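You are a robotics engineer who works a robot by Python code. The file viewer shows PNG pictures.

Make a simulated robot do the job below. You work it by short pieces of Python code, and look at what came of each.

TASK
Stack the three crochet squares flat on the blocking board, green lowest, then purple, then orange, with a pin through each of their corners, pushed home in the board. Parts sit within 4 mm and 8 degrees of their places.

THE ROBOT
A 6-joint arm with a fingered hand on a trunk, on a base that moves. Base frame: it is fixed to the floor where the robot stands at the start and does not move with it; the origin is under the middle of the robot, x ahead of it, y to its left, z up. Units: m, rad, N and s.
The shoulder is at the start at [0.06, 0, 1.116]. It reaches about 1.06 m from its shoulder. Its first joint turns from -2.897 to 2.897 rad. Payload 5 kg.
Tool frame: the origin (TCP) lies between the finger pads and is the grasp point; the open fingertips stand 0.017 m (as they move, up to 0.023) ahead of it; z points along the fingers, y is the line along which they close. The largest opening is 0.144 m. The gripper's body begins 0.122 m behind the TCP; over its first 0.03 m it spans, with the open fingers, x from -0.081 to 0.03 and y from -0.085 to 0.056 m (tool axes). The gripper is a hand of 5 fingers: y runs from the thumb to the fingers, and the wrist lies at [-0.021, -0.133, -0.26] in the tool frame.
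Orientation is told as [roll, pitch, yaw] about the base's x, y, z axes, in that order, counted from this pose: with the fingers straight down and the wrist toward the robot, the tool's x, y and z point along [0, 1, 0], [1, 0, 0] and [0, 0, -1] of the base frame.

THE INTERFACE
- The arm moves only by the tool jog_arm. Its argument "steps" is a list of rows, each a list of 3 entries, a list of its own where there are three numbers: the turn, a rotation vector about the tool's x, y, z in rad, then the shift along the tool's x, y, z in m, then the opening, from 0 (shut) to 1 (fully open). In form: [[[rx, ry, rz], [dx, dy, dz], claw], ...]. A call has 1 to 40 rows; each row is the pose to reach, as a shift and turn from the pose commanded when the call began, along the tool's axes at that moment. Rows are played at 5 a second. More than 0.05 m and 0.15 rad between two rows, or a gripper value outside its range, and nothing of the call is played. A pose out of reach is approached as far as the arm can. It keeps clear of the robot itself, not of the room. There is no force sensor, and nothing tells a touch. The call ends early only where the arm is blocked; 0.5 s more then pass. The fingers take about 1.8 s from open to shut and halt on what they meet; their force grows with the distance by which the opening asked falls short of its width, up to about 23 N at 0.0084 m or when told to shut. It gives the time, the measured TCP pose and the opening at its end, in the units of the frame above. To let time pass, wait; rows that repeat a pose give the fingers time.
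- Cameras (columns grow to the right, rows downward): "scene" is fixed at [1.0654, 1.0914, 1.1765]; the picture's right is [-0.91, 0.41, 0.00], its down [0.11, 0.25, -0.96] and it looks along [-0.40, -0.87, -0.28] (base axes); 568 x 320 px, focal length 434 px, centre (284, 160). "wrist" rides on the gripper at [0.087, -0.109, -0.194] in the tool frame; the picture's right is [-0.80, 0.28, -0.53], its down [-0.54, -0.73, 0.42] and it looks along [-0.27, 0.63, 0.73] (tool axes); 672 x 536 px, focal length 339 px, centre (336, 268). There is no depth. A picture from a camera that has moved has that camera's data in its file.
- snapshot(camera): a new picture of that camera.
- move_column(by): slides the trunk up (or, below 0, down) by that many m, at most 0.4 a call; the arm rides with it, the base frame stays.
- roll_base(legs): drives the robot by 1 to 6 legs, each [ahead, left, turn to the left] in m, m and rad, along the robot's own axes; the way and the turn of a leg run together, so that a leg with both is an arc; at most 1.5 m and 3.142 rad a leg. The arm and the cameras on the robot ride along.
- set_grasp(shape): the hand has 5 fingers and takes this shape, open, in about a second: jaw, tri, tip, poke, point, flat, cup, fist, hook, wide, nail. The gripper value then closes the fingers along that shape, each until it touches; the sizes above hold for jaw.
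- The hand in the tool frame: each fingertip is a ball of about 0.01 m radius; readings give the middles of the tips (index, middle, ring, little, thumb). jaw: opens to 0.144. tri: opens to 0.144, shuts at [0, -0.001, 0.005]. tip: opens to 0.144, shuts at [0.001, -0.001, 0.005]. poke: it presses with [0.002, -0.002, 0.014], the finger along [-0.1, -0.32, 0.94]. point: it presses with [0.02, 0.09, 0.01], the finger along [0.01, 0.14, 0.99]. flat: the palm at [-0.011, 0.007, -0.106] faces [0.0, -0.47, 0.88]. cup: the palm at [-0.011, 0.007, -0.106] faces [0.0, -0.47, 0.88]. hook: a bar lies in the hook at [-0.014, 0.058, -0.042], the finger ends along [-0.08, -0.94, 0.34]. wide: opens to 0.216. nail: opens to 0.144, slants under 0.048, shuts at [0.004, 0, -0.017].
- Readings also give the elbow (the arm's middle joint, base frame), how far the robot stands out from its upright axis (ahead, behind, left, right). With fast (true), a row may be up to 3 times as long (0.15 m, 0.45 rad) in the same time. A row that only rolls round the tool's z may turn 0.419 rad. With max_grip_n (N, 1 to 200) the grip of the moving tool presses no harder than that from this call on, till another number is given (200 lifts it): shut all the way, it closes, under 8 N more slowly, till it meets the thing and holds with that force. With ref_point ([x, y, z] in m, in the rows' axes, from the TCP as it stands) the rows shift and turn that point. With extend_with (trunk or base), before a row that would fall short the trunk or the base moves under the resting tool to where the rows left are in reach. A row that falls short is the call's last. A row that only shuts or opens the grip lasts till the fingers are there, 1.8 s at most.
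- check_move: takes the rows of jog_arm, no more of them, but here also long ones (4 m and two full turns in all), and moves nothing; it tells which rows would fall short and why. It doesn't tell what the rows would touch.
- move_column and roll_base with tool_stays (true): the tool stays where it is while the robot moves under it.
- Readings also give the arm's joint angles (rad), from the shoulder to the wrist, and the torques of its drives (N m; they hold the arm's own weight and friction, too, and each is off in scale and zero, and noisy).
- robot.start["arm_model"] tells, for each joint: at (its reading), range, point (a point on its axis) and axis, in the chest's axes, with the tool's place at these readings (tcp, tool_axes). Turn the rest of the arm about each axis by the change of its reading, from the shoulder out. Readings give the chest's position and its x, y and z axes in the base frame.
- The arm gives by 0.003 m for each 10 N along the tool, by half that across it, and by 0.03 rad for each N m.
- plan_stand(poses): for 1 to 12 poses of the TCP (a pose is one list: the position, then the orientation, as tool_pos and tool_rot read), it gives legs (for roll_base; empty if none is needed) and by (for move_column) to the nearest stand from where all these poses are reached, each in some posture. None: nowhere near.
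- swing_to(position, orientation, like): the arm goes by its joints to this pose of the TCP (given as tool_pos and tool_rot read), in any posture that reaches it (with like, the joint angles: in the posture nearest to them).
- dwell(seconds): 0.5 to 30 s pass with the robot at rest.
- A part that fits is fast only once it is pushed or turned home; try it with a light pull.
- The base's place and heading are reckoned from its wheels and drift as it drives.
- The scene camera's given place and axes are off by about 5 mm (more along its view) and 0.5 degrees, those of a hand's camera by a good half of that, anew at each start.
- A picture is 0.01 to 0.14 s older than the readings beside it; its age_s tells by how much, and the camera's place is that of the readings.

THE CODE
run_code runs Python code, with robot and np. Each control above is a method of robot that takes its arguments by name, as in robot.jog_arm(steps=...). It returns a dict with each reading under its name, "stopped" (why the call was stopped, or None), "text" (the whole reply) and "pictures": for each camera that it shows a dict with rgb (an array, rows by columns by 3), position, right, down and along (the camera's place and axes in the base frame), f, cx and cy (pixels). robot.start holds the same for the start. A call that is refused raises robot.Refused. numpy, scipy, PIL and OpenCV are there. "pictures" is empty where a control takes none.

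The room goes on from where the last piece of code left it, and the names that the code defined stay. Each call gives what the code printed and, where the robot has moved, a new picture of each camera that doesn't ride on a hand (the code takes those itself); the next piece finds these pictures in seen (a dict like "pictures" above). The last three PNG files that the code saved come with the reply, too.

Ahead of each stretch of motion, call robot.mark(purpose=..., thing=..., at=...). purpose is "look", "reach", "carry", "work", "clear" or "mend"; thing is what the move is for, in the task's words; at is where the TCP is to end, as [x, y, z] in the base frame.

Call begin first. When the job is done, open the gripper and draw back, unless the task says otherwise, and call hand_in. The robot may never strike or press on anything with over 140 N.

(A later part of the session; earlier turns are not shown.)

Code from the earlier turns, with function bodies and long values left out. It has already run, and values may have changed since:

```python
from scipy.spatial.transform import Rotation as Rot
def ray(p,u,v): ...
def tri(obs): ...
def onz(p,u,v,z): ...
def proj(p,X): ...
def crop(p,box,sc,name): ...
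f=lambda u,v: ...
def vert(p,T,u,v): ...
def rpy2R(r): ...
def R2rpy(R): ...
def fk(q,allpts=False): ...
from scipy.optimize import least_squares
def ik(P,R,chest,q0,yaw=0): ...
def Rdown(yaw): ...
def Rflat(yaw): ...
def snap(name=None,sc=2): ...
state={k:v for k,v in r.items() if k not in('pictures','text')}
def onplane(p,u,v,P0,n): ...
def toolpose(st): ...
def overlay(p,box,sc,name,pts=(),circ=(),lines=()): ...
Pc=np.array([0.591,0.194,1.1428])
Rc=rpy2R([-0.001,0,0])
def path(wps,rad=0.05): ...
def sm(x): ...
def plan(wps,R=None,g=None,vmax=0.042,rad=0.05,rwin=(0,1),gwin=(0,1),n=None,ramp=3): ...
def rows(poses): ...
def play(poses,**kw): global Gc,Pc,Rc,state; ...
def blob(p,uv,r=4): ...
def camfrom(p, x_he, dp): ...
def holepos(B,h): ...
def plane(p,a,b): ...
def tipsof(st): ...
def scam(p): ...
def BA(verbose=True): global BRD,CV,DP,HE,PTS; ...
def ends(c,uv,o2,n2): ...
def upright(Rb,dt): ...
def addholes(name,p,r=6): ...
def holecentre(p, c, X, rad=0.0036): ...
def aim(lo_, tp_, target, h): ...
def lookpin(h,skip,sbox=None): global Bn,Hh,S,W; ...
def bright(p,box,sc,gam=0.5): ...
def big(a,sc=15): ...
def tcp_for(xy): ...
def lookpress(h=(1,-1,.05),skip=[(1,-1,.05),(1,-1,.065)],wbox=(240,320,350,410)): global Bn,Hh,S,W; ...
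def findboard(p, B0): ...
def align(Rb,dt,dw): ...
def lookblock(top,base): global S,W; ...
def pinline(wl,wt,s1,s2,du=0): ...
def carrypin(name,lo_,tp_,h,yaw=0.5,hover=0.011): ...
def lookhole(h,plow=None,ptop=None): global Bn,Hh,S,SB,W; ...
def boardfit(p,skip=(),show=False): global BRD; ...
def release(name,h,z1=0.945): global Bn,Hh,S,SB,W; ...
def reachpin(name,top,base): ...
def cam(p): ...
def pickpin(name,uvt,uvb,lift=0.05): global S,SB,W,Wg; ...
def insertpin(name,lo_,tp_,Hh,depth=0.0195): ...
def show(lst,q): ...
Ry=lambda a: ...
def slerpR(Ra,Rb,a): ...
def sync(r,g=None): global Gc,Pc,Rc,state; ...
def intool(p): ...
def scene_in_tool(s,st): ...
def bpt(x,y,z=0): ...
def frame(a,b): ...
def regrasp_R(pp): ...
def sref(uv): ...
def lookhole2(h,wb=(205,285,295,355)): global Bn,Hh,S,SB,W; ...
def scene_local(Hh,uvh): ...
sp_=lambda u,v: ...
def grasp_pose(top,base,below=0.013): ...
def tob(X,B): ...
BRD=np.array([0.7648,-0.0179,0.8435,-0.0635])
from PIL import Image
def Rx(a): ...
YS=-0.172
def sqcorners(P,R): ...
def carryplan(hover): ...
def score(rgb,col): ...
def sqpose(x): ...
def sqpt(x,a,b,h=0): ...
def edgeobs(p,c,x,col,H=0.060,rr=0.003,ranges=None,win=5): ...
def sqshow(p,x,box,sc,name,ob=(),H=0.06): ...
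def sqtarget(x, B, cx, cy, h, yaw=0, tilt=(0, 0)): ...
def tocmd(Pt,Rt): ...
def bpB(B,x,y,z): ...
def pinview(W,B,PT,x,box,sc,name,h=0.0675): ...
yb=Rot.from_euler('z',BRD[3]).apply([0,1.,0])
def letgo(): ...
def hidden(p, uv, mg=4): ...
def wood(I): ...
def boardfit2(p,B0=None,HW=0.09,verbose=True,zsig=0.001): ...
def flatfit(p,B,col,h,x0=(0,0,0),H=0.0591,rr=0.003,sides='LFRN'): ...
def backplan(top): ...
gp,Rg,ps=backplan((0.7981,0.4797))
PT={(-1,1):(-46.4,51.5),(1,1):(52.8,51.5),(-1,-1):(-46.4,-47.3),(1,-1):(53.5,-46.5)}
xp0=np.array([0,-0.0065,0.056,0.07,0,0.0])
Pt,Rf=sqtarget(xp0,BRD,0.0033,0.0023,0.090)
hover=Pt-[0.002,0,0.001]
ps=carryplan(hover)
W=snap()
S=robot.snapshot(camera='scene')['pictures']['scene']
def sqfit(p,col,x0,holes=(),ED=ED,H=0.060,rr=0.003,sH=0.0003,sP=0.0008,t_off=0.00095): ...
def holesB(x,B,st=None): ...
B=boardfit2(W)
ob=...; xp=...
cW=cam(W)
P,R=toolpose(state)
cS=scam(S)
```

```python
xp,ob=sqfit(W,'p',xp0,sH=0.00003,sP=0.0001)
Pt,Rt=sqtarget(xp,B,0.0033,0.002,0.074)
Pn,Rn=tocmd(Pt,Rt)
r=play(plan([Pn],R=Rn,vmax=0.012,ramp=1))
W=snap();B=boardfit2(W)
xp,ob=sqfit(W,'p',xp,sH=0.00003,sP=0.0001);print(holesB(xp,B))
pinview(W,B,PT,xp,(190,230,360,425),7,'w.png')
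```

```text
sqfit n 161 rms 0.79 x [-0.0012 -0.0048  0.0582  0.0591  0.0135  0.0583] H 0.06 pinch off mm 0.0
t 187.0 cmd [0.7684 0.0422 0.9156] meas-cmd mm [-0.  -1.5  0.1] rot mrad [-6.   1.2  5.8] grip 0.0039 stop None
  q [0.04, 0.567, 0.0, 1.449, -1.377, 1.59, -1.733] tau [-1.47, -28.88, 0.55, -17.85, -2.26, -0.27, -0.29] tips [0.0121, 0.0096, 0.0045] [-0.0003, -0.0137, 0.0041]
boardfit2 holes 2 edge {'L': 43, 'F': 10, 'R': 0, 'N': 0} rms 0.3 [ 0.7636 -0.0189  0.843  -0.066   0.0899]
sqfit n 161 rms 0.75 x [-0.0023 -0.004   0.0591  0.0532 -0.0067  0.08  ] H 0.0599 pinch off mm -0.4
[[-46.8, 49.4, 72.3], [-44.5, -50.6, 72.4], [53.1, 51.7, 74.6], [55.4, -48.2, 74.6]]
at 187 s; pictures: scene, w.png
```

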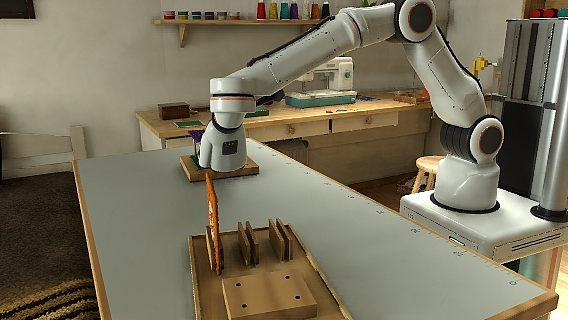

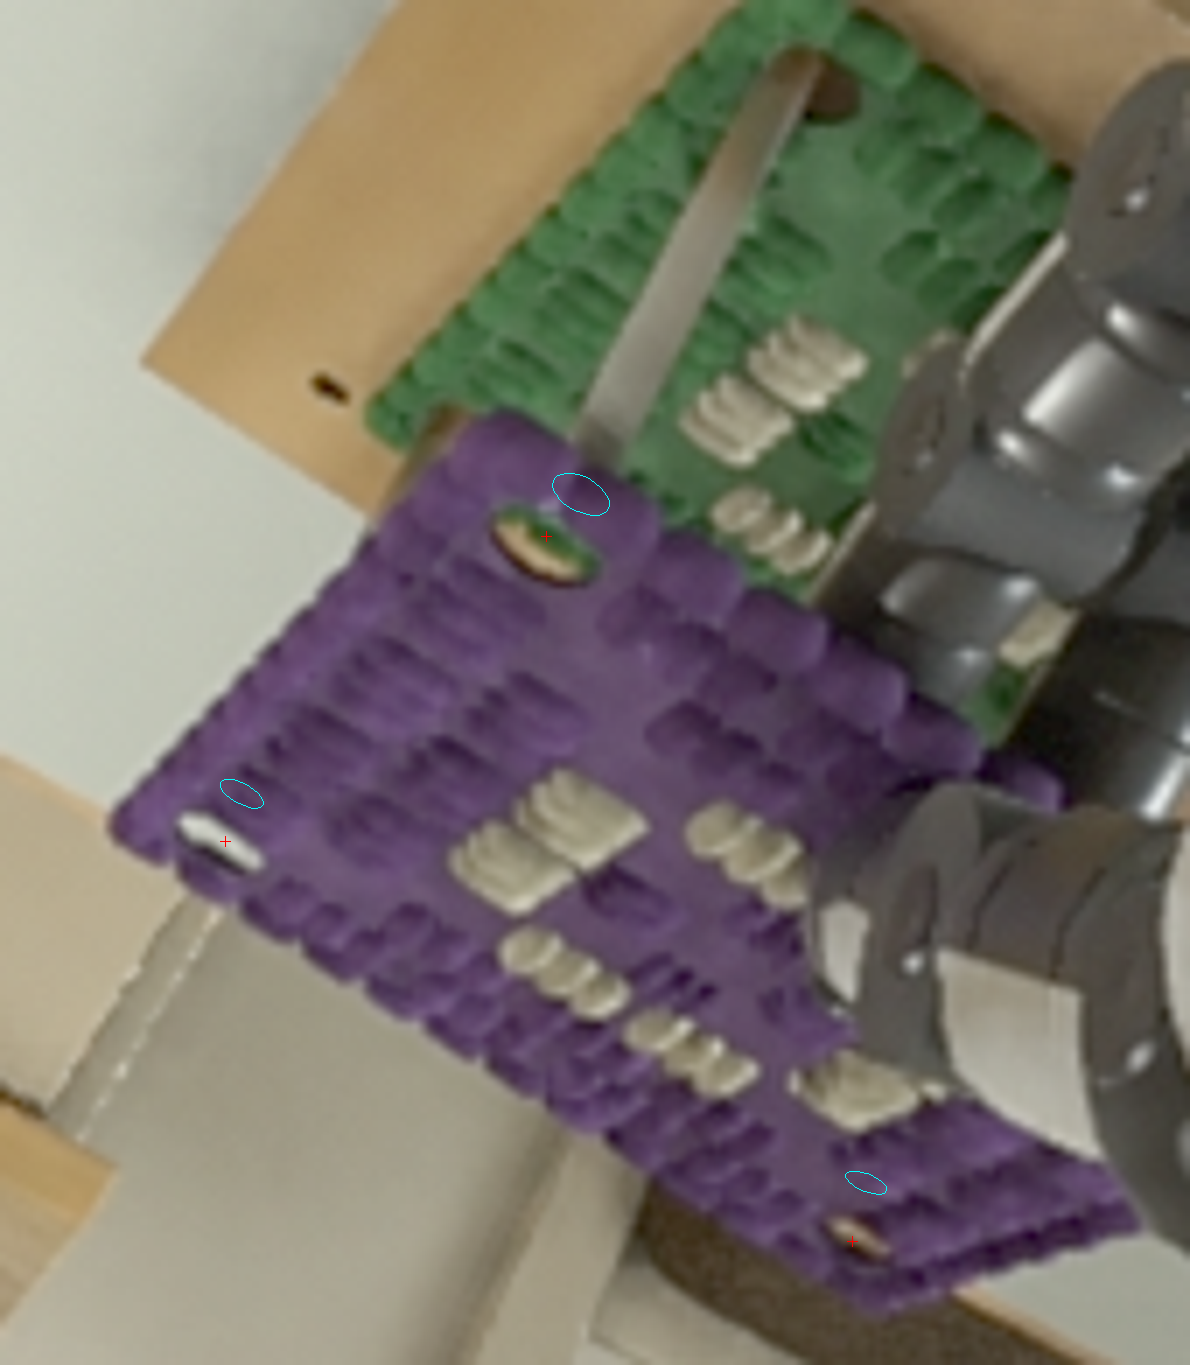

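```python
def seq(x,B,lst):
    out=[]
    for cx,cy,h,t in lst:
        Pn,Rn=tocmd(*sqtarget(x,B,cx/1e3,cy/1e3,h/1e3,tilt=(t,0)));out.append((Pn,Rn,0.0))
    return out
r=play(seq(xp,B,[(3.2,2.0,73,0),(3.2,2.0,71,0),(3.2,2.0,67,0.01),(3.2,2.0,63,0.03),(3.0,1.8,60,0.05)]))
W=snap();B=boardfit2(W)
xp,ob=sqfit(W,'p',xp,sH=0.00003,sP=0.0001);print(holesB(xp,B))
pinview(W,B,PT,xp,(190,230,360,425),7,'w.png')
S=robot.snapshot(camera='scene')['pictures']['scene'];crop(S,(170,110,270,190),12,'s.png')
```

```text
t 188.4 cmd [0.7686 0.0435 0.9051] meas-cmd mm [ 0.7 -1.4 -0. ] rot mrad [2.9 6.2 3.8] grip 0.003 stop None
  q [0.052, 0.597, 0.0, 1.398, -1.321, 1.616, -1.791] tau [-1.23, -27.9, 0.45, -18.16, -1.87, -0.16, -0.15] tips [0.0105, 0.0065, 0.0056] [-0.0011, -0.0129, 0.0031]
boardfit2 holes 2 edge {'L': 43, 'F': 9, 'R': 0, 'N': 0} rms 0.33 [ 0.7635 -0.0199  0.8427 -0.0652  0.09  ]
sqfit n 160 rms 0.62 x [-0.0003 -0.0066  0.0578  0.094   0.0414 -0.0686] H 0.06 pinch off mm -0.2
[[-45.4, 56.0, 71.0], [-49.6, -43.9, 69.7], [53.3, 52.0, 55.3], [49.1, -47.9, 54.1]]
at 189 s; pictures: scene, w.png, s.png
```

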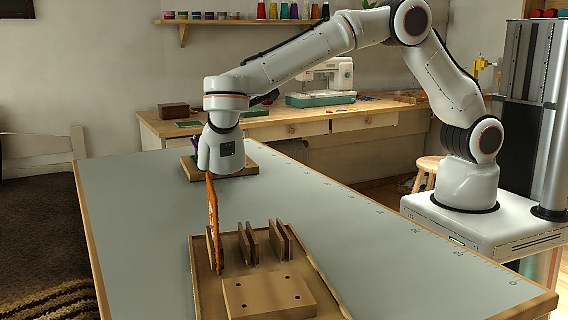

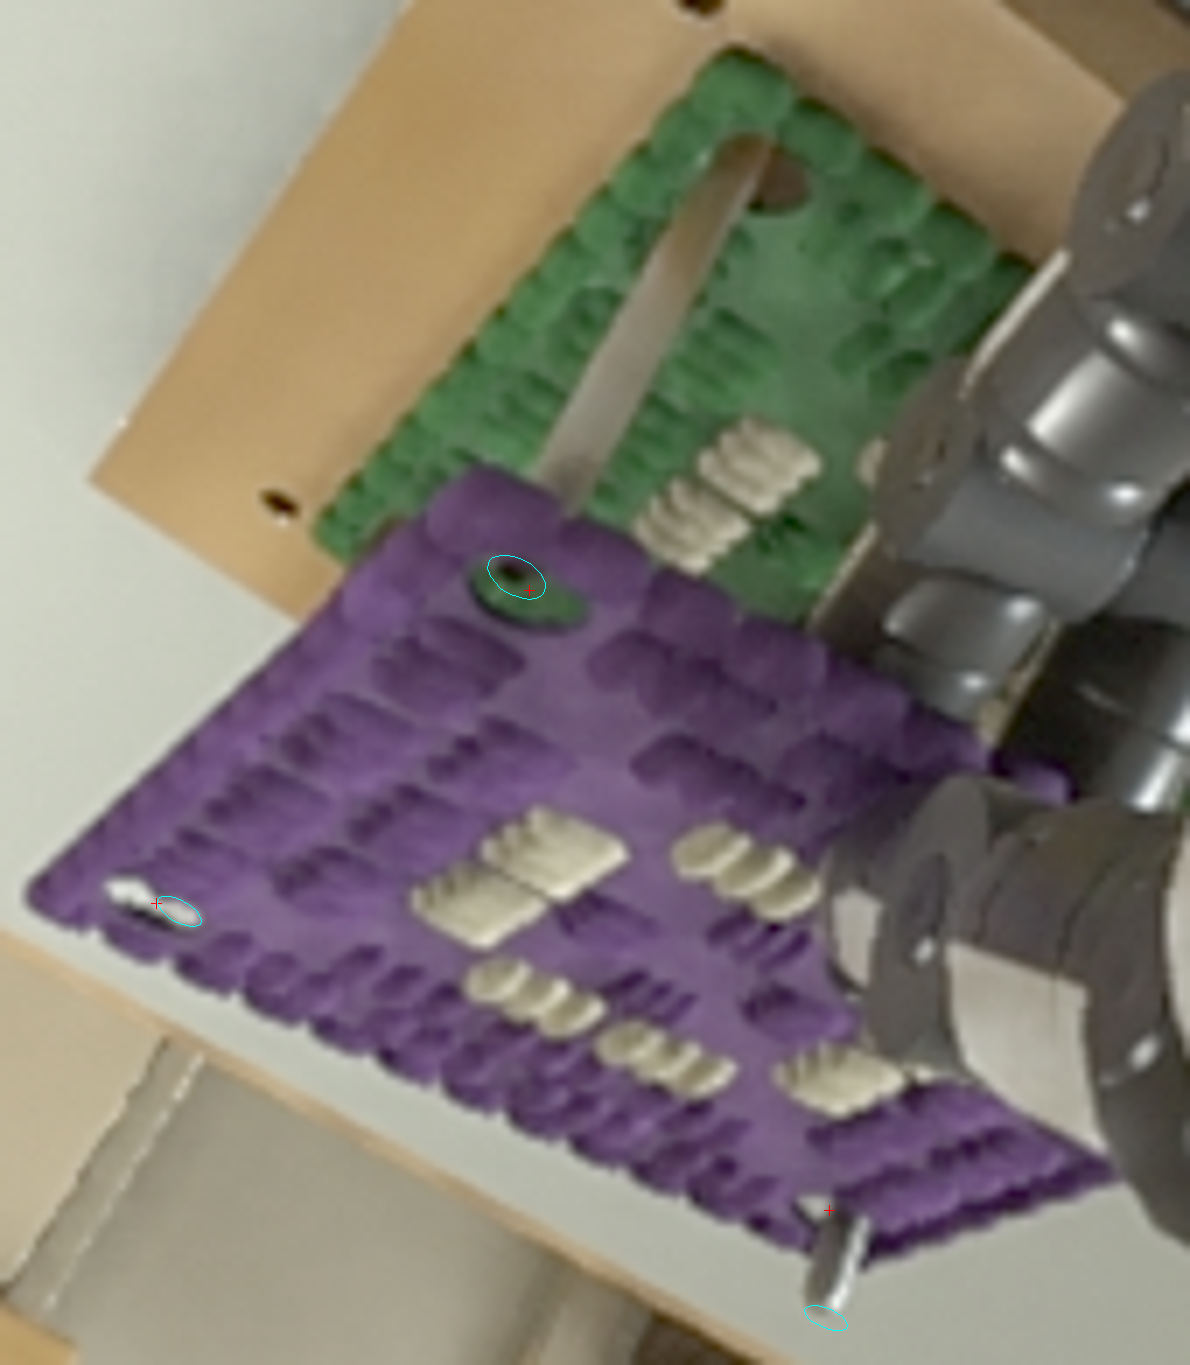

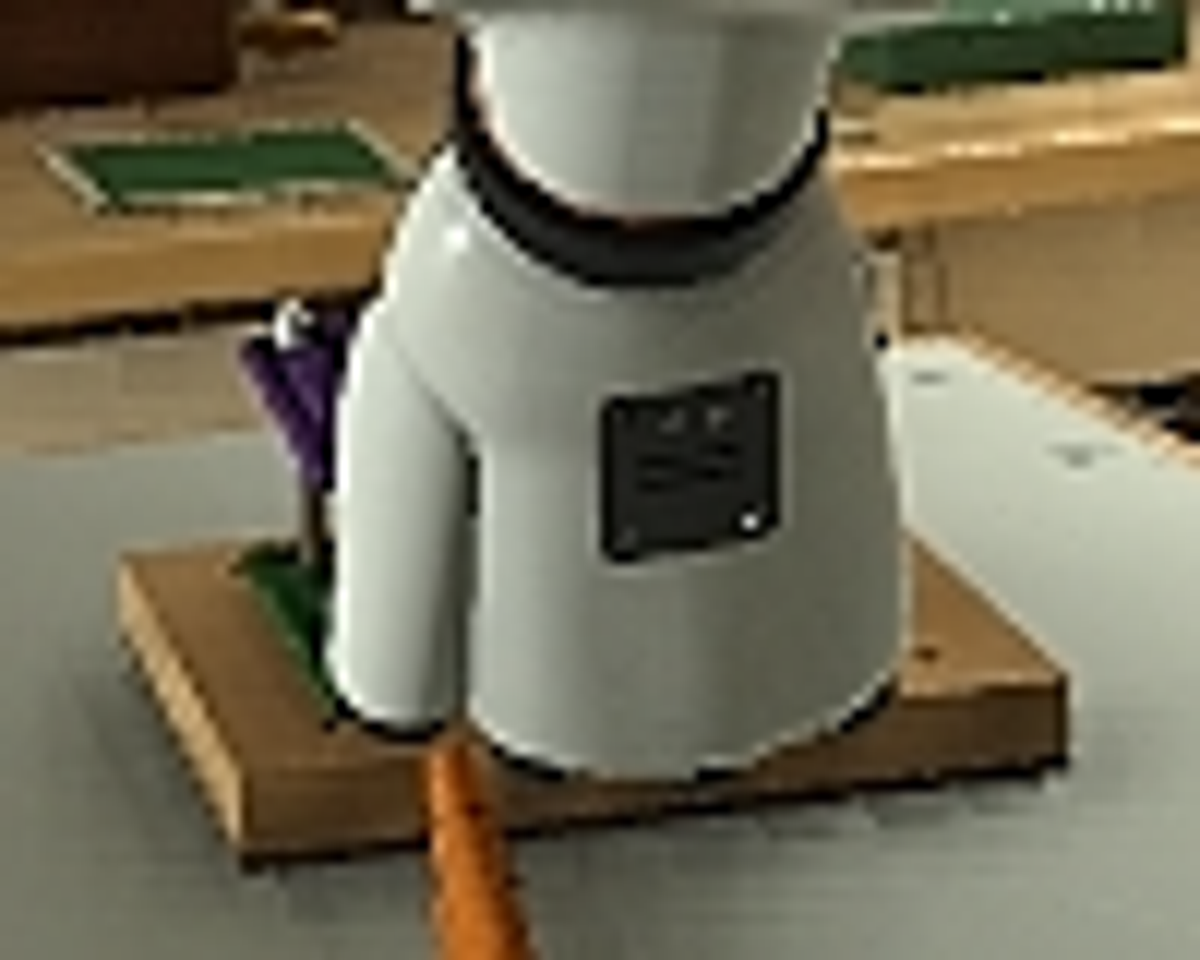

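```python
print(state['fingertips'])
def seq2(x,B,lst):
    out=[]
    for cx,cy,h,yw,t,ro in lst:
        Pn,Rn=tocmd(*sqtarget(x,B,cx/1e3,cy/1e3,h/1e3,yaw=yw,tilt=(t,ro)));out.append((Pn,Rn,0.0))
    return out
ps=seq2(xp,B,[(1.9,4.0,66,-0.042,0.013,0.157),(1.9,4.0,66.5,-0.042,0.013,0.157),(3.0,1.6,66,0,0.005,0.15)])
print([( (P_-Pc).round(4),Rot.from_matrix(R_@Rc.T).as_rotvec().round(3)) for P_,R_,g in ps])
robot.mark(purpose='mend',thing='purple square',at=ps[-1][0].tolist())
r=play(ps)
print(state['fingertips'])
W=snap();B=boardfit2(W)
xp,ob=sqfit(W,'p',xp,sH=0.00003,sP=0.0001);print(holesB(xp,B))
pinview(W,B,PT,xp,(190,230,360,425),7,'w.png')
```

```text
[[0.0105, 0.0065, 0.0056], [-0.0125, 0.0081, 0.0054], [-0.0358, -0.0065, -0.093], [-0.0527, -0.0085, -0.1], [-0.0011, -0.0129, 0.0031]]
[(array([ 0.0001, -0.0001,  0.0035]), array([ 0.   , -0.   , -0.001])), (array([ 0.0001, -0.0001,  0.004 ]), array([ 0.   , -0.   , -0.001])), (array([-0.0014, -0.0024,  0.003 ]), array([-0.008, -0.006,  0.042]))]
t 189.5 cmd [0.7671 0.041  0.9081] meas-cmd mm [ 1.5 -0.3  0.5] rot mrad [-4.5  1.8  2.1] grip 0.0024 stop None
  q [0.051, 0.564, 0.0, 1.449, -1.328, 1.566, -1.766] tau [-0.81, -28.59, 0.6, -17.43, -1.97, -0.08, -0.13] tips [0.0105, 0.0065, 0.0056] [-0.0001, -0.0115, 0.0023]
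[[0.0105, 0.0065, 0.0056], [-0.0125, 0.0072, 0.0055], [-0.0358, -0.006, -0.0937], [-0.0527, -0.0085, -0.1], [-0.0001, -0.0115, 0.0023]]
boardfit2 holes 2 edge {'L': 43, 'F': 10, 'R': 0, 'N': 0} rms 0.21 [ 0.7636 -0.019   0.8434 -0.0636  0.09  ]
sqfit n 160 rms 0.63 x [-0.0003 -0.0069  0.0571  0.1117  0.0303 -0.0185] H 0.0599 pinch off mm -0.4
[[-46.6, 52.2, 70.4], [-45.9, -47.8, 72.2], [53.0, 52.6, 61.0], [53.6, -47.3, 62.8]]
at 190 s; pictures: scene, w.png
```

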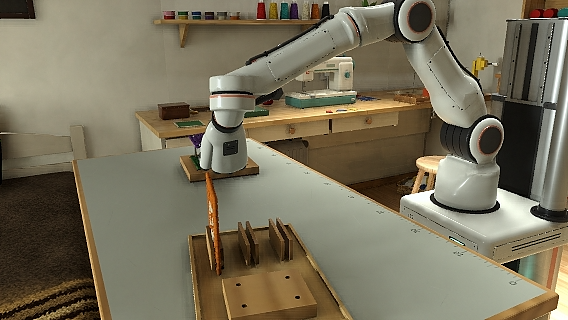

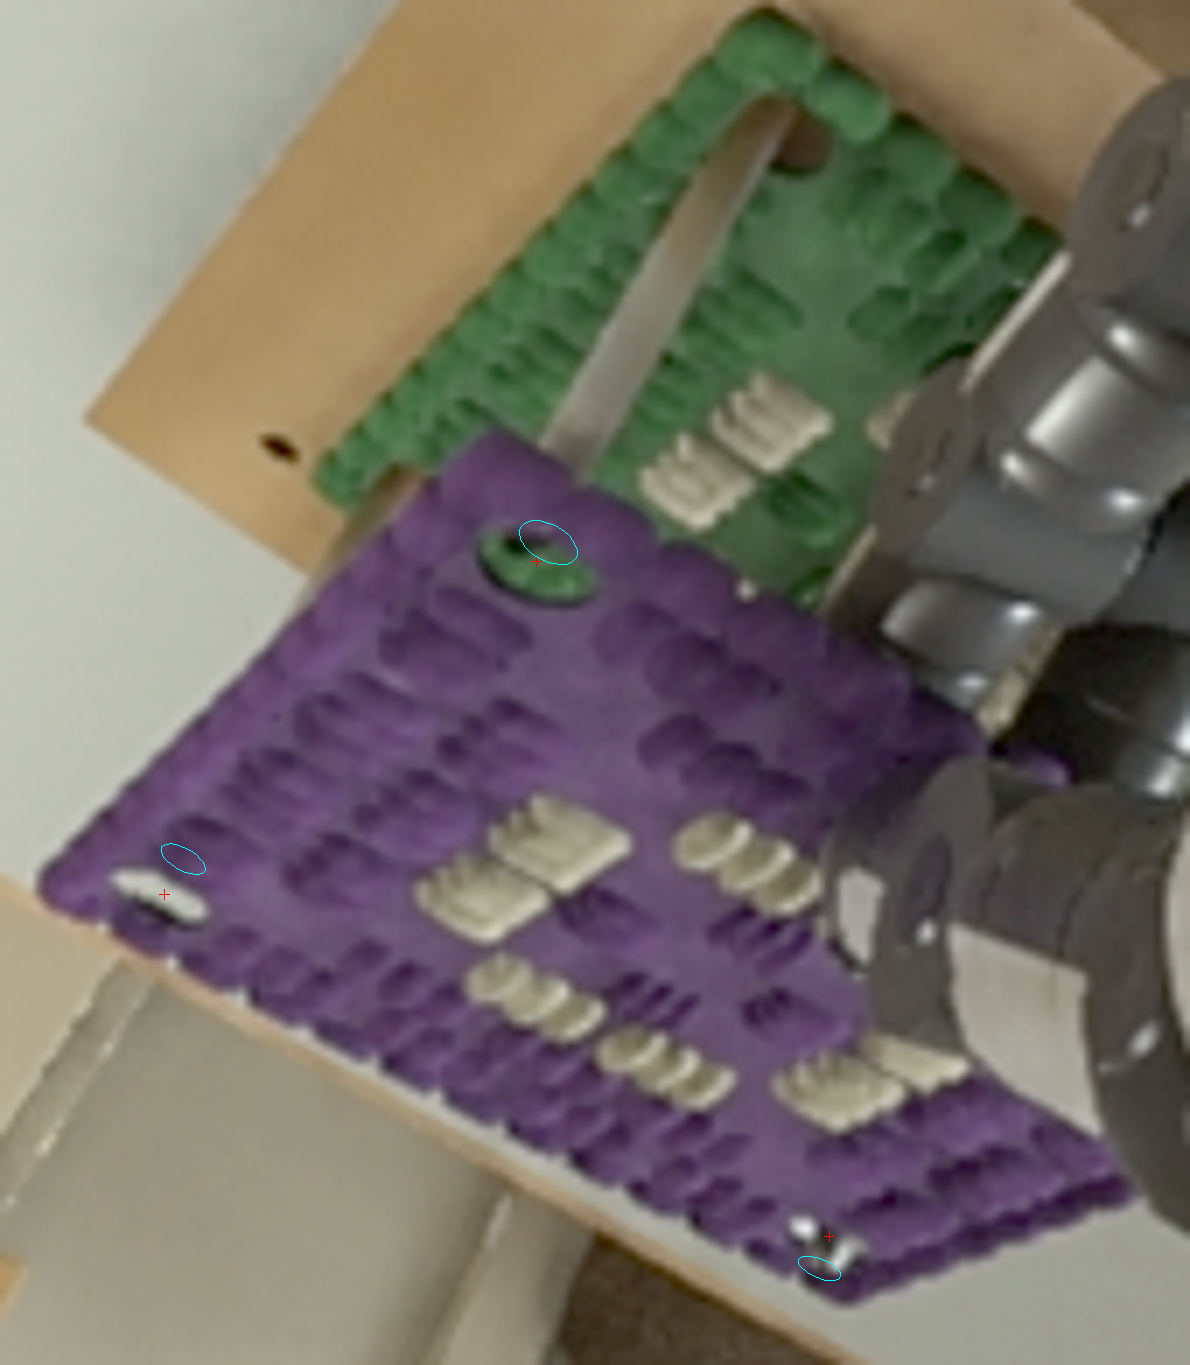

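```python
ps=seq2(xp,B,[(3.5,2.2,64,0,0.03,0.09),(3.3,1.6,62.5,0,0.06,0.085),(1.7,-1,62,0,.06,.08),(0.3,-3,61.5,0,.06,.07),(-0.8,-3.8,61,0,.06,.06)])
r=play(ps)
print(state['fingertips'])
W=snap();B=boardfit2(W)
xp,ob=sqfit(W,'p',xp,sH=0.00003,sP=0.0001);xp,ob=sqfit(W,'p',xp,sH=0.00003,sP=0.0001);print(holesB(xp,B))
pinview(W,B,PT,xp,(190,230,360,425),7,'w.png')
S=robot.snapshot(camera='scene')['pictures']['scene'];crop(S,(170,110,270,190),12,'s.png')
```

```text
t 191.2 cmd [0.7629 0.0351 0.907 ] meas-cmd mm [ 2.6 -0.5 -0.4] rot mrad [-3.   1.5 -1.6] grip 0.0024 stop None
  q [0.082, 0.524, 0.0, 1.463, -1.234, 1.508, -1.777] tau [-1.11, -27.77, 0.32, -17.96, -2.1, -0.23, -0.22] tips [0.012, 0.0059, 0.0039] [0.001, -0.0103, 0.003]
[[0.012, 0.0059, 0.0039], [-0.012, 0.005, 0.0049], [-0.0358, -0.006, -0.0937], [-0.0527, -0.0085, -0.1], [0.001, -0.0103, 0.003]]
boardfit2 holes 2 edge {'L': 43, 'F': 7, 'R': 0, 'N': 0} rms 0.27 [ 0.765  -0.0186  0.8429 -0.0653  0.0902]
sqfit n 158 rms 0.61 x [ 0.0019 -0.005   0.0568  0.0705  0.06    0.0235] H 0.06 pinch off mm -0.3
sqfit n 158 rms 0.61 x [ 0.0019 -0.005   0.0568  0.0706  0.0601  0.0233] H 0.06 pinch off mm -0.2
[[-51.6, 47.8, 65.0], [-55.3, -51.6, 54.8], [48.4, 44.3, 62.7], [44.6, -55.1, 52.5]]
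at 191 s; pictures: scene, w.png, s.png
```

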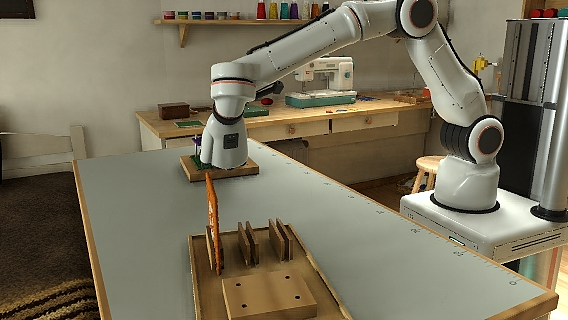

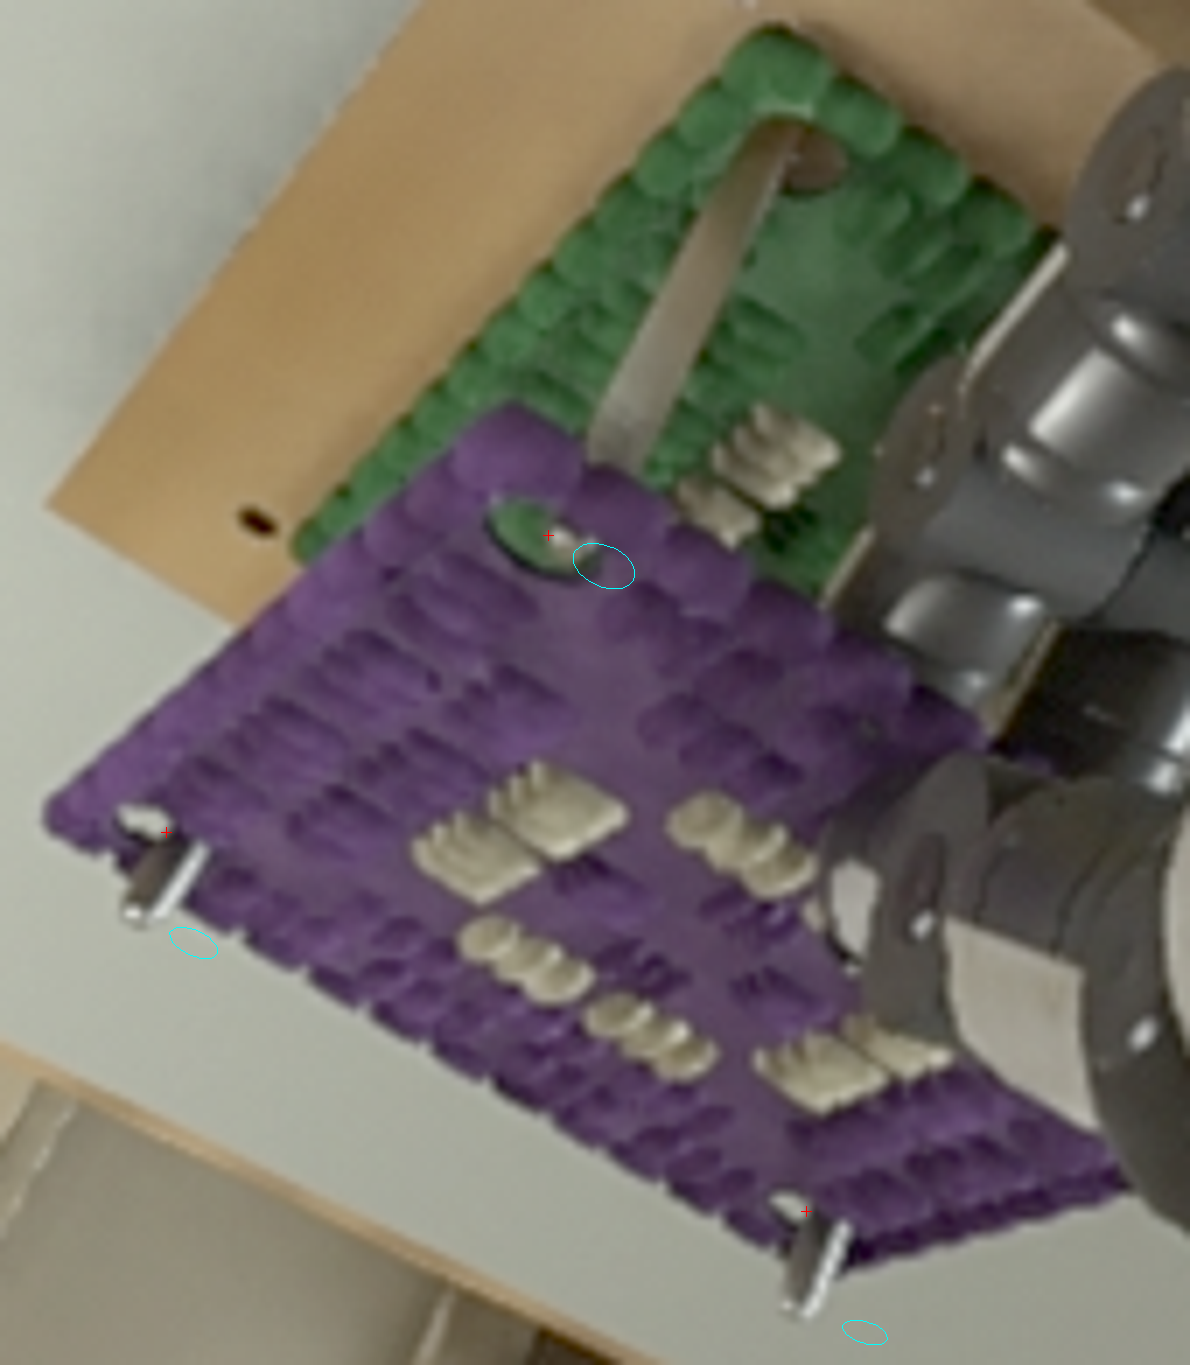

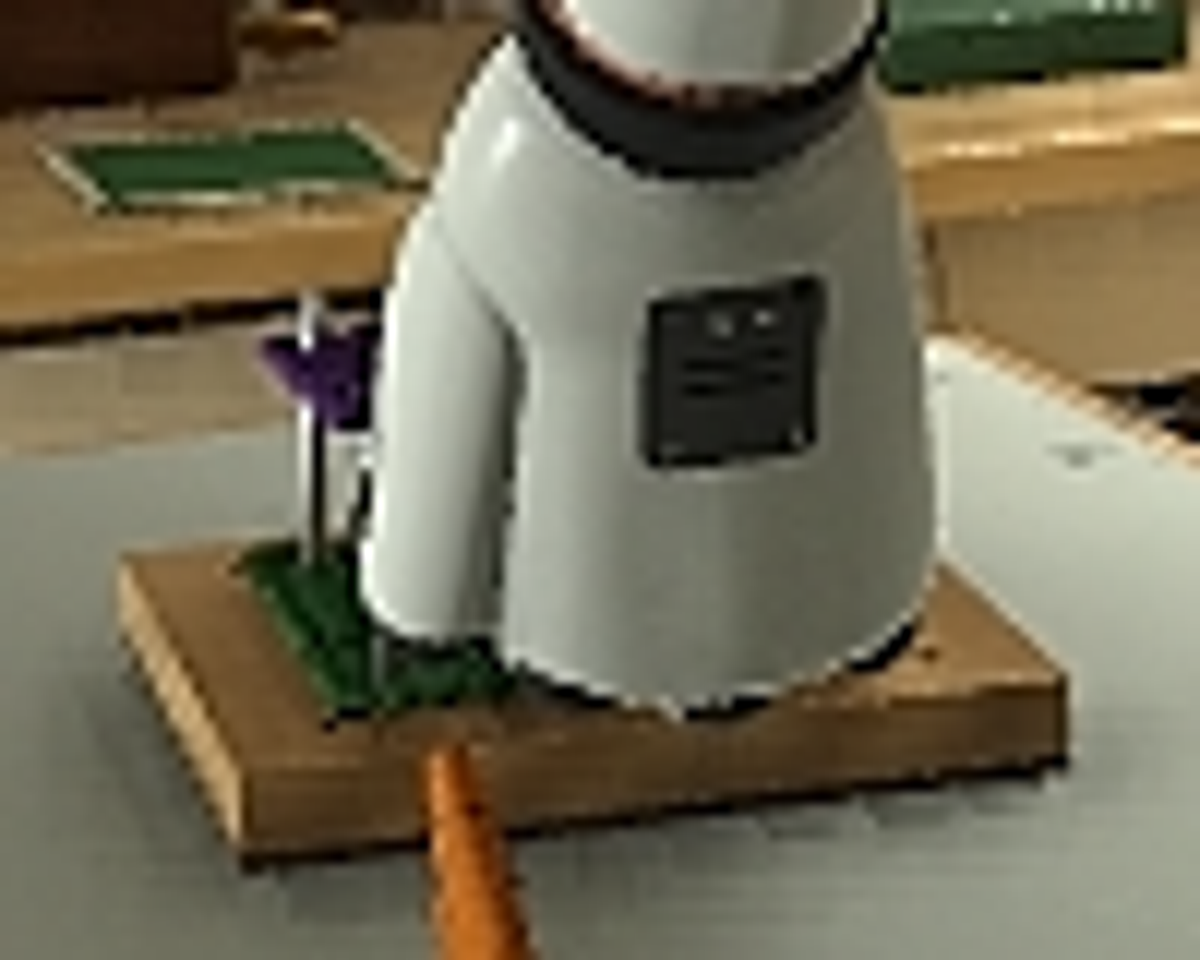

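```python
c=cam(W)
def flatfit2(p,B,col,h,E,x0=(0,0,0),H=0.06,rr=0.003):
    c=cam(p);z=np.array(x0,float)
    def X6(z):
        Rs=Rot.from_euler('z',B[3]+z[2]).as_matrix()@np.array([[-1,0,0],[0,0,-1],[0,-1,0]]).T
        return np.r_[bpB(B,z[0],z[1],h),Rot.from_matrix(Rs).as_rotvec()]
    F={'N':lambda t,H:(t,-H),'L':lambda t,H:(H,t),'F':lambda t,H:(t,H),'R':lambda t,H:(-H,t)}
    E={k:(F[k],v) for k,v in E.items()}
    for win in(7,5,4):
        ob=edgeobs(p,c,X6(z),col,H,rr,E,win)
        def f(z):
            x=X6(z);res=[]
            for name,uv in ob:
                o,d=ray(c,*uv);A=sqpt(x,*E[name][0](0,H));e=sqpt(x,*E[name][0](1,H))-A;m=np.cross(d,e);m/=np.linalg.norm(m)
                if m@(A-sqpt(x,0,0))<0:m=-m
                res.append((m@(o-A)-rr)*1e3/0.5)
            return np.array(res)
        r=least_squares(f,z,loss='cauchy',x_scale=[1e-3,1e-3,1e-2]);z=r.x
    print('flatfit',col,'h',h,'offset mm',(z[:2]*1e3).round(1),'yaw deg',np.degrees(z[2]).round(1),len(ob))
    return z
flatfit2(W,B,'g',0.003,{'L':(-0.055,0.056),'N':(0.015,0.056)},x0=(0.003,0.001,0))
```

```text
flatfit g h 0.003 offset mm [2.4 1.7] yaw deg -0.2 74
at 191 s; pictures: none, as the robot has not moved
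```

```python
ps=seq2(xp,B,[(-4.3,-3.8,55,-0.015,0.12,0.015),(-4.8,-3.8,51,0,0.15,0),(-3,-3,47,0,.19,0),(-0.8,-2.2,43.5,0,.23,0),(0,-2,41.5,0,.25,0)])
robot.mark(purpose='carry',thing='purple square',at=ps[-1][0].tolist())
r=play(ps)
print(state['fingertips'])
W=snap();B=boardfit2(W)
xp,ob=sqfit(W,'p',xp,sH=0.00003,sP=0.0001);xp,ob=sqfit(W,'p',xp,sH=0.00003,sP=0.0001);print(holesB(xp,B))
flatfit2(W,B,'g',0.003,{'L':(-0.055,0.0),'N':(0.015,0.056)},x0=(0.002,0.001,0))
pinview(W,B,{},xp,(190,230,360,425),7,'w.png')
```

```text
t 193.3 cmd [0.7643 0.0353 0.898 ] meas-cmd mm [1.5 0.4 1.1] rot mrad [-1.  -2.9  3. ] grip 0.0026 stop None
  q [0.131, 0.469, 0.0, 1.482, -1.051, 1.403, -1.852] tau [-2.44, -27.71, 0.77, -18.47, -1.73, -0.31, -0.18] tips [0.0124, 0.0069, 0.0038] [0.001, -0.0103, 0.003]
[[0.0124, 0.0069, 0.0038], [-0.012, 0.005, 0.0049], [-0.0358, -0.006, -0.0937], [-0.0527, -0.0085, -0.1], [0.001, -0.0103, 0.003]]
boardfit2 holes 2 edge {'L': 0, 'F': 7, 'R': 0, 'N': 0} rms 0.11 [ 0.764  -0.0179  0.8435 -0.0672  0.0899]
sqfit n 158 rms 0.74 x [ 0.0019 -0.0046  0.0567  0.0659  0.055   0.0435] H 0.06 pinch off mm -0.1
sqfit n 158 rms 0.76 x [ 0.0019 -0.0046  0.0566  0.066   0.055   0.0433] H 0.06 pinch off mm -0.1
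[[-50.4, 46.5, 53.5], [-49.2, -50.2, 28.0], [49.6, 47.1, 55.9], [50.8, -49.6, 30.5]]
flatfit g h 0.003 offset mm [2.6 1.7] yaw deg -0.1 47
at 193 s; pictures: scene, w.png
```

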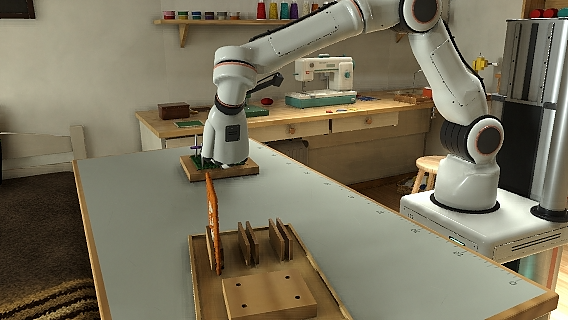

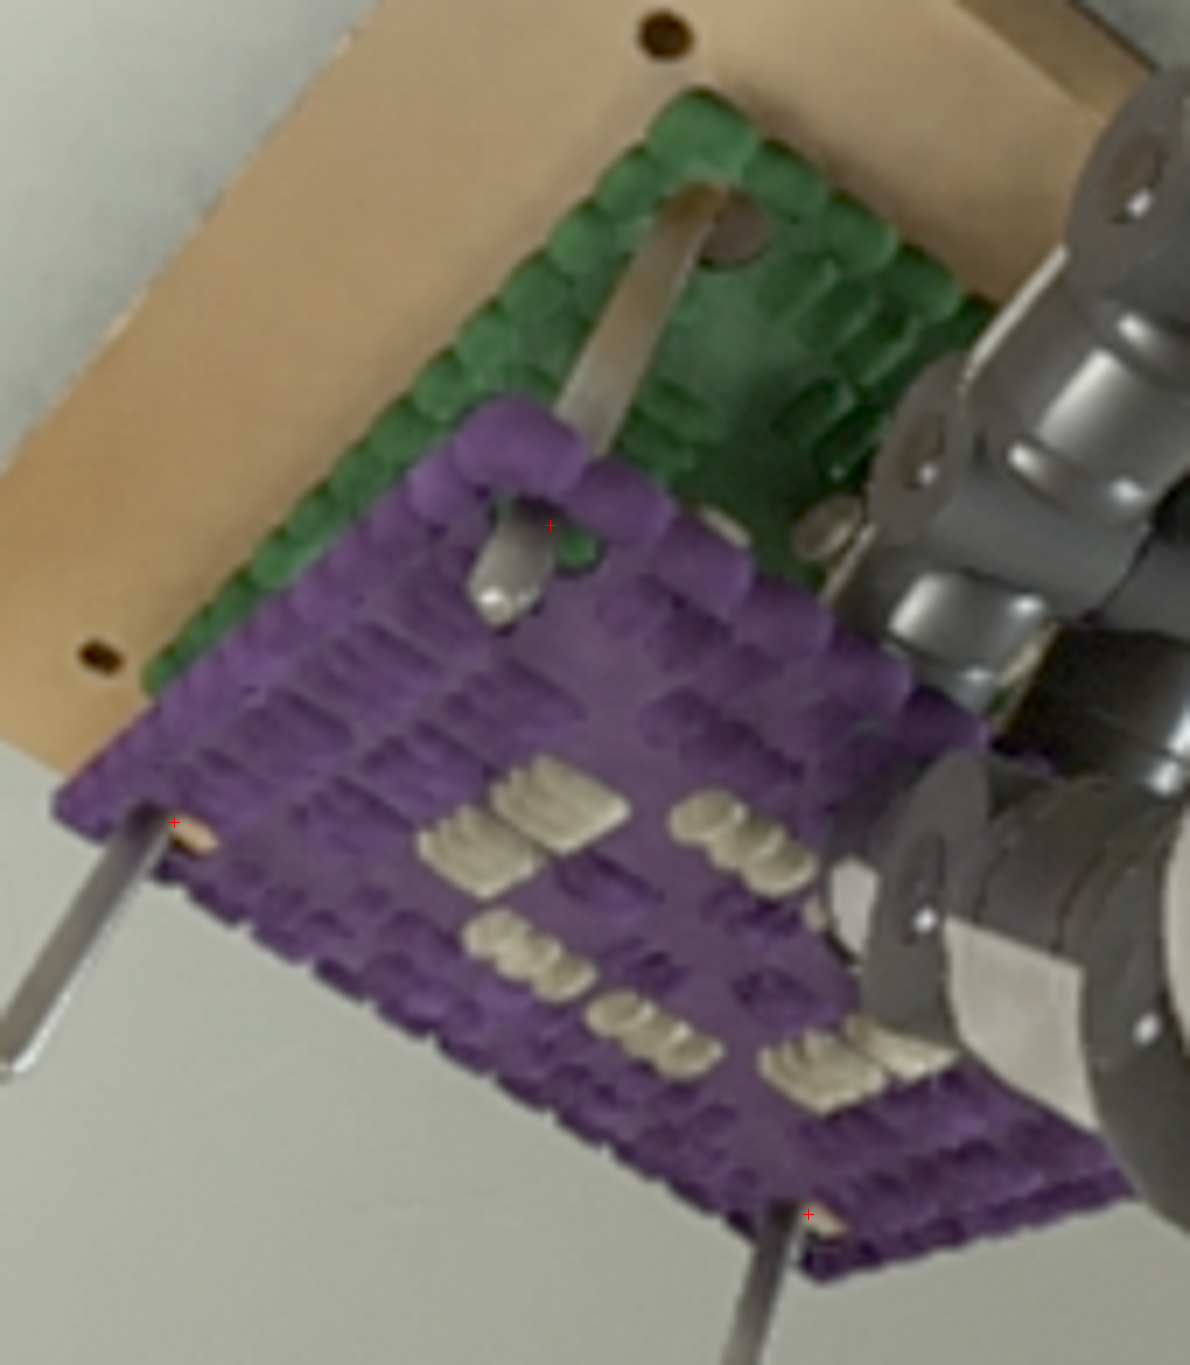

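```python
e,ps=letgo()
robot.mark(purpose='clear',thing='purple square',at=e.tolist())
r=play(ps)
W=snap();S=robot.snapshot(camera='scene')['pictures']['scene']
B=boardfit2(W)
Image.fromarray(bright(W,(160,230,380,470),6,0.65)).save('w.png');crop(S,(170,110,270,190),12,'s.png')
for h in(0.008,0.009,0.010): flatfit(W,B,'p',h,H=0.06)
```

```text
t 195.6 cmd [0.7674 0.0852 0.904 ] meas-cmd mm [ 0.6 -0.2 -0.4] rot mrad [-3.  -2.9  3. ] grip 0.014 stop None
  q [0.045, 0.461, 0.0, 1.48, -1.068, 1.473, -1.817] tau [-1.88, -27.21, 0.68, -18.4, -1.6, -0.28, -0.3] tips [0.0136, 0.0184, 0.006] [-0.0003, -0.0193, 0.0057]
boardfit2 holes 2 edge {'L': 0, 'F': 40, 'R': 17, 'N': 0} rms 0.33 [ 0.7629 -0.0185  0.8427 -0.0677  0.0894]
flatfit p h 0.008 offset mm [0.1 0.1] yaw deg 0.3 {'N': (56, np.float64(0.7)), 'L': (56, np.float64(0.2)), 'F': (51, np.float64(0.7)), 'R': (22, np.float64(1.2))}
flatfit p h 0.009 offset mm [-0.1  1.2] yaw deg 0.2 {'N': (56, np.float64(0.2)), 'L': (56, np.float64(0.1)), 'F': (51, np.float64(0.3)), 'R': (22, np.float64(0.4))}
flatfit p h 0.01 offset mm [-0.4  2.4] yaw deg 0.0 {'N': (56, np.float64(-0.2)), 'L': (56, np.float64(-0.1)), 'F': (51, np.float64(-0.1)), 'R': (22, np.float64(-0.3))}
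at 196 s; pictures: scene, w.png, s.png
```

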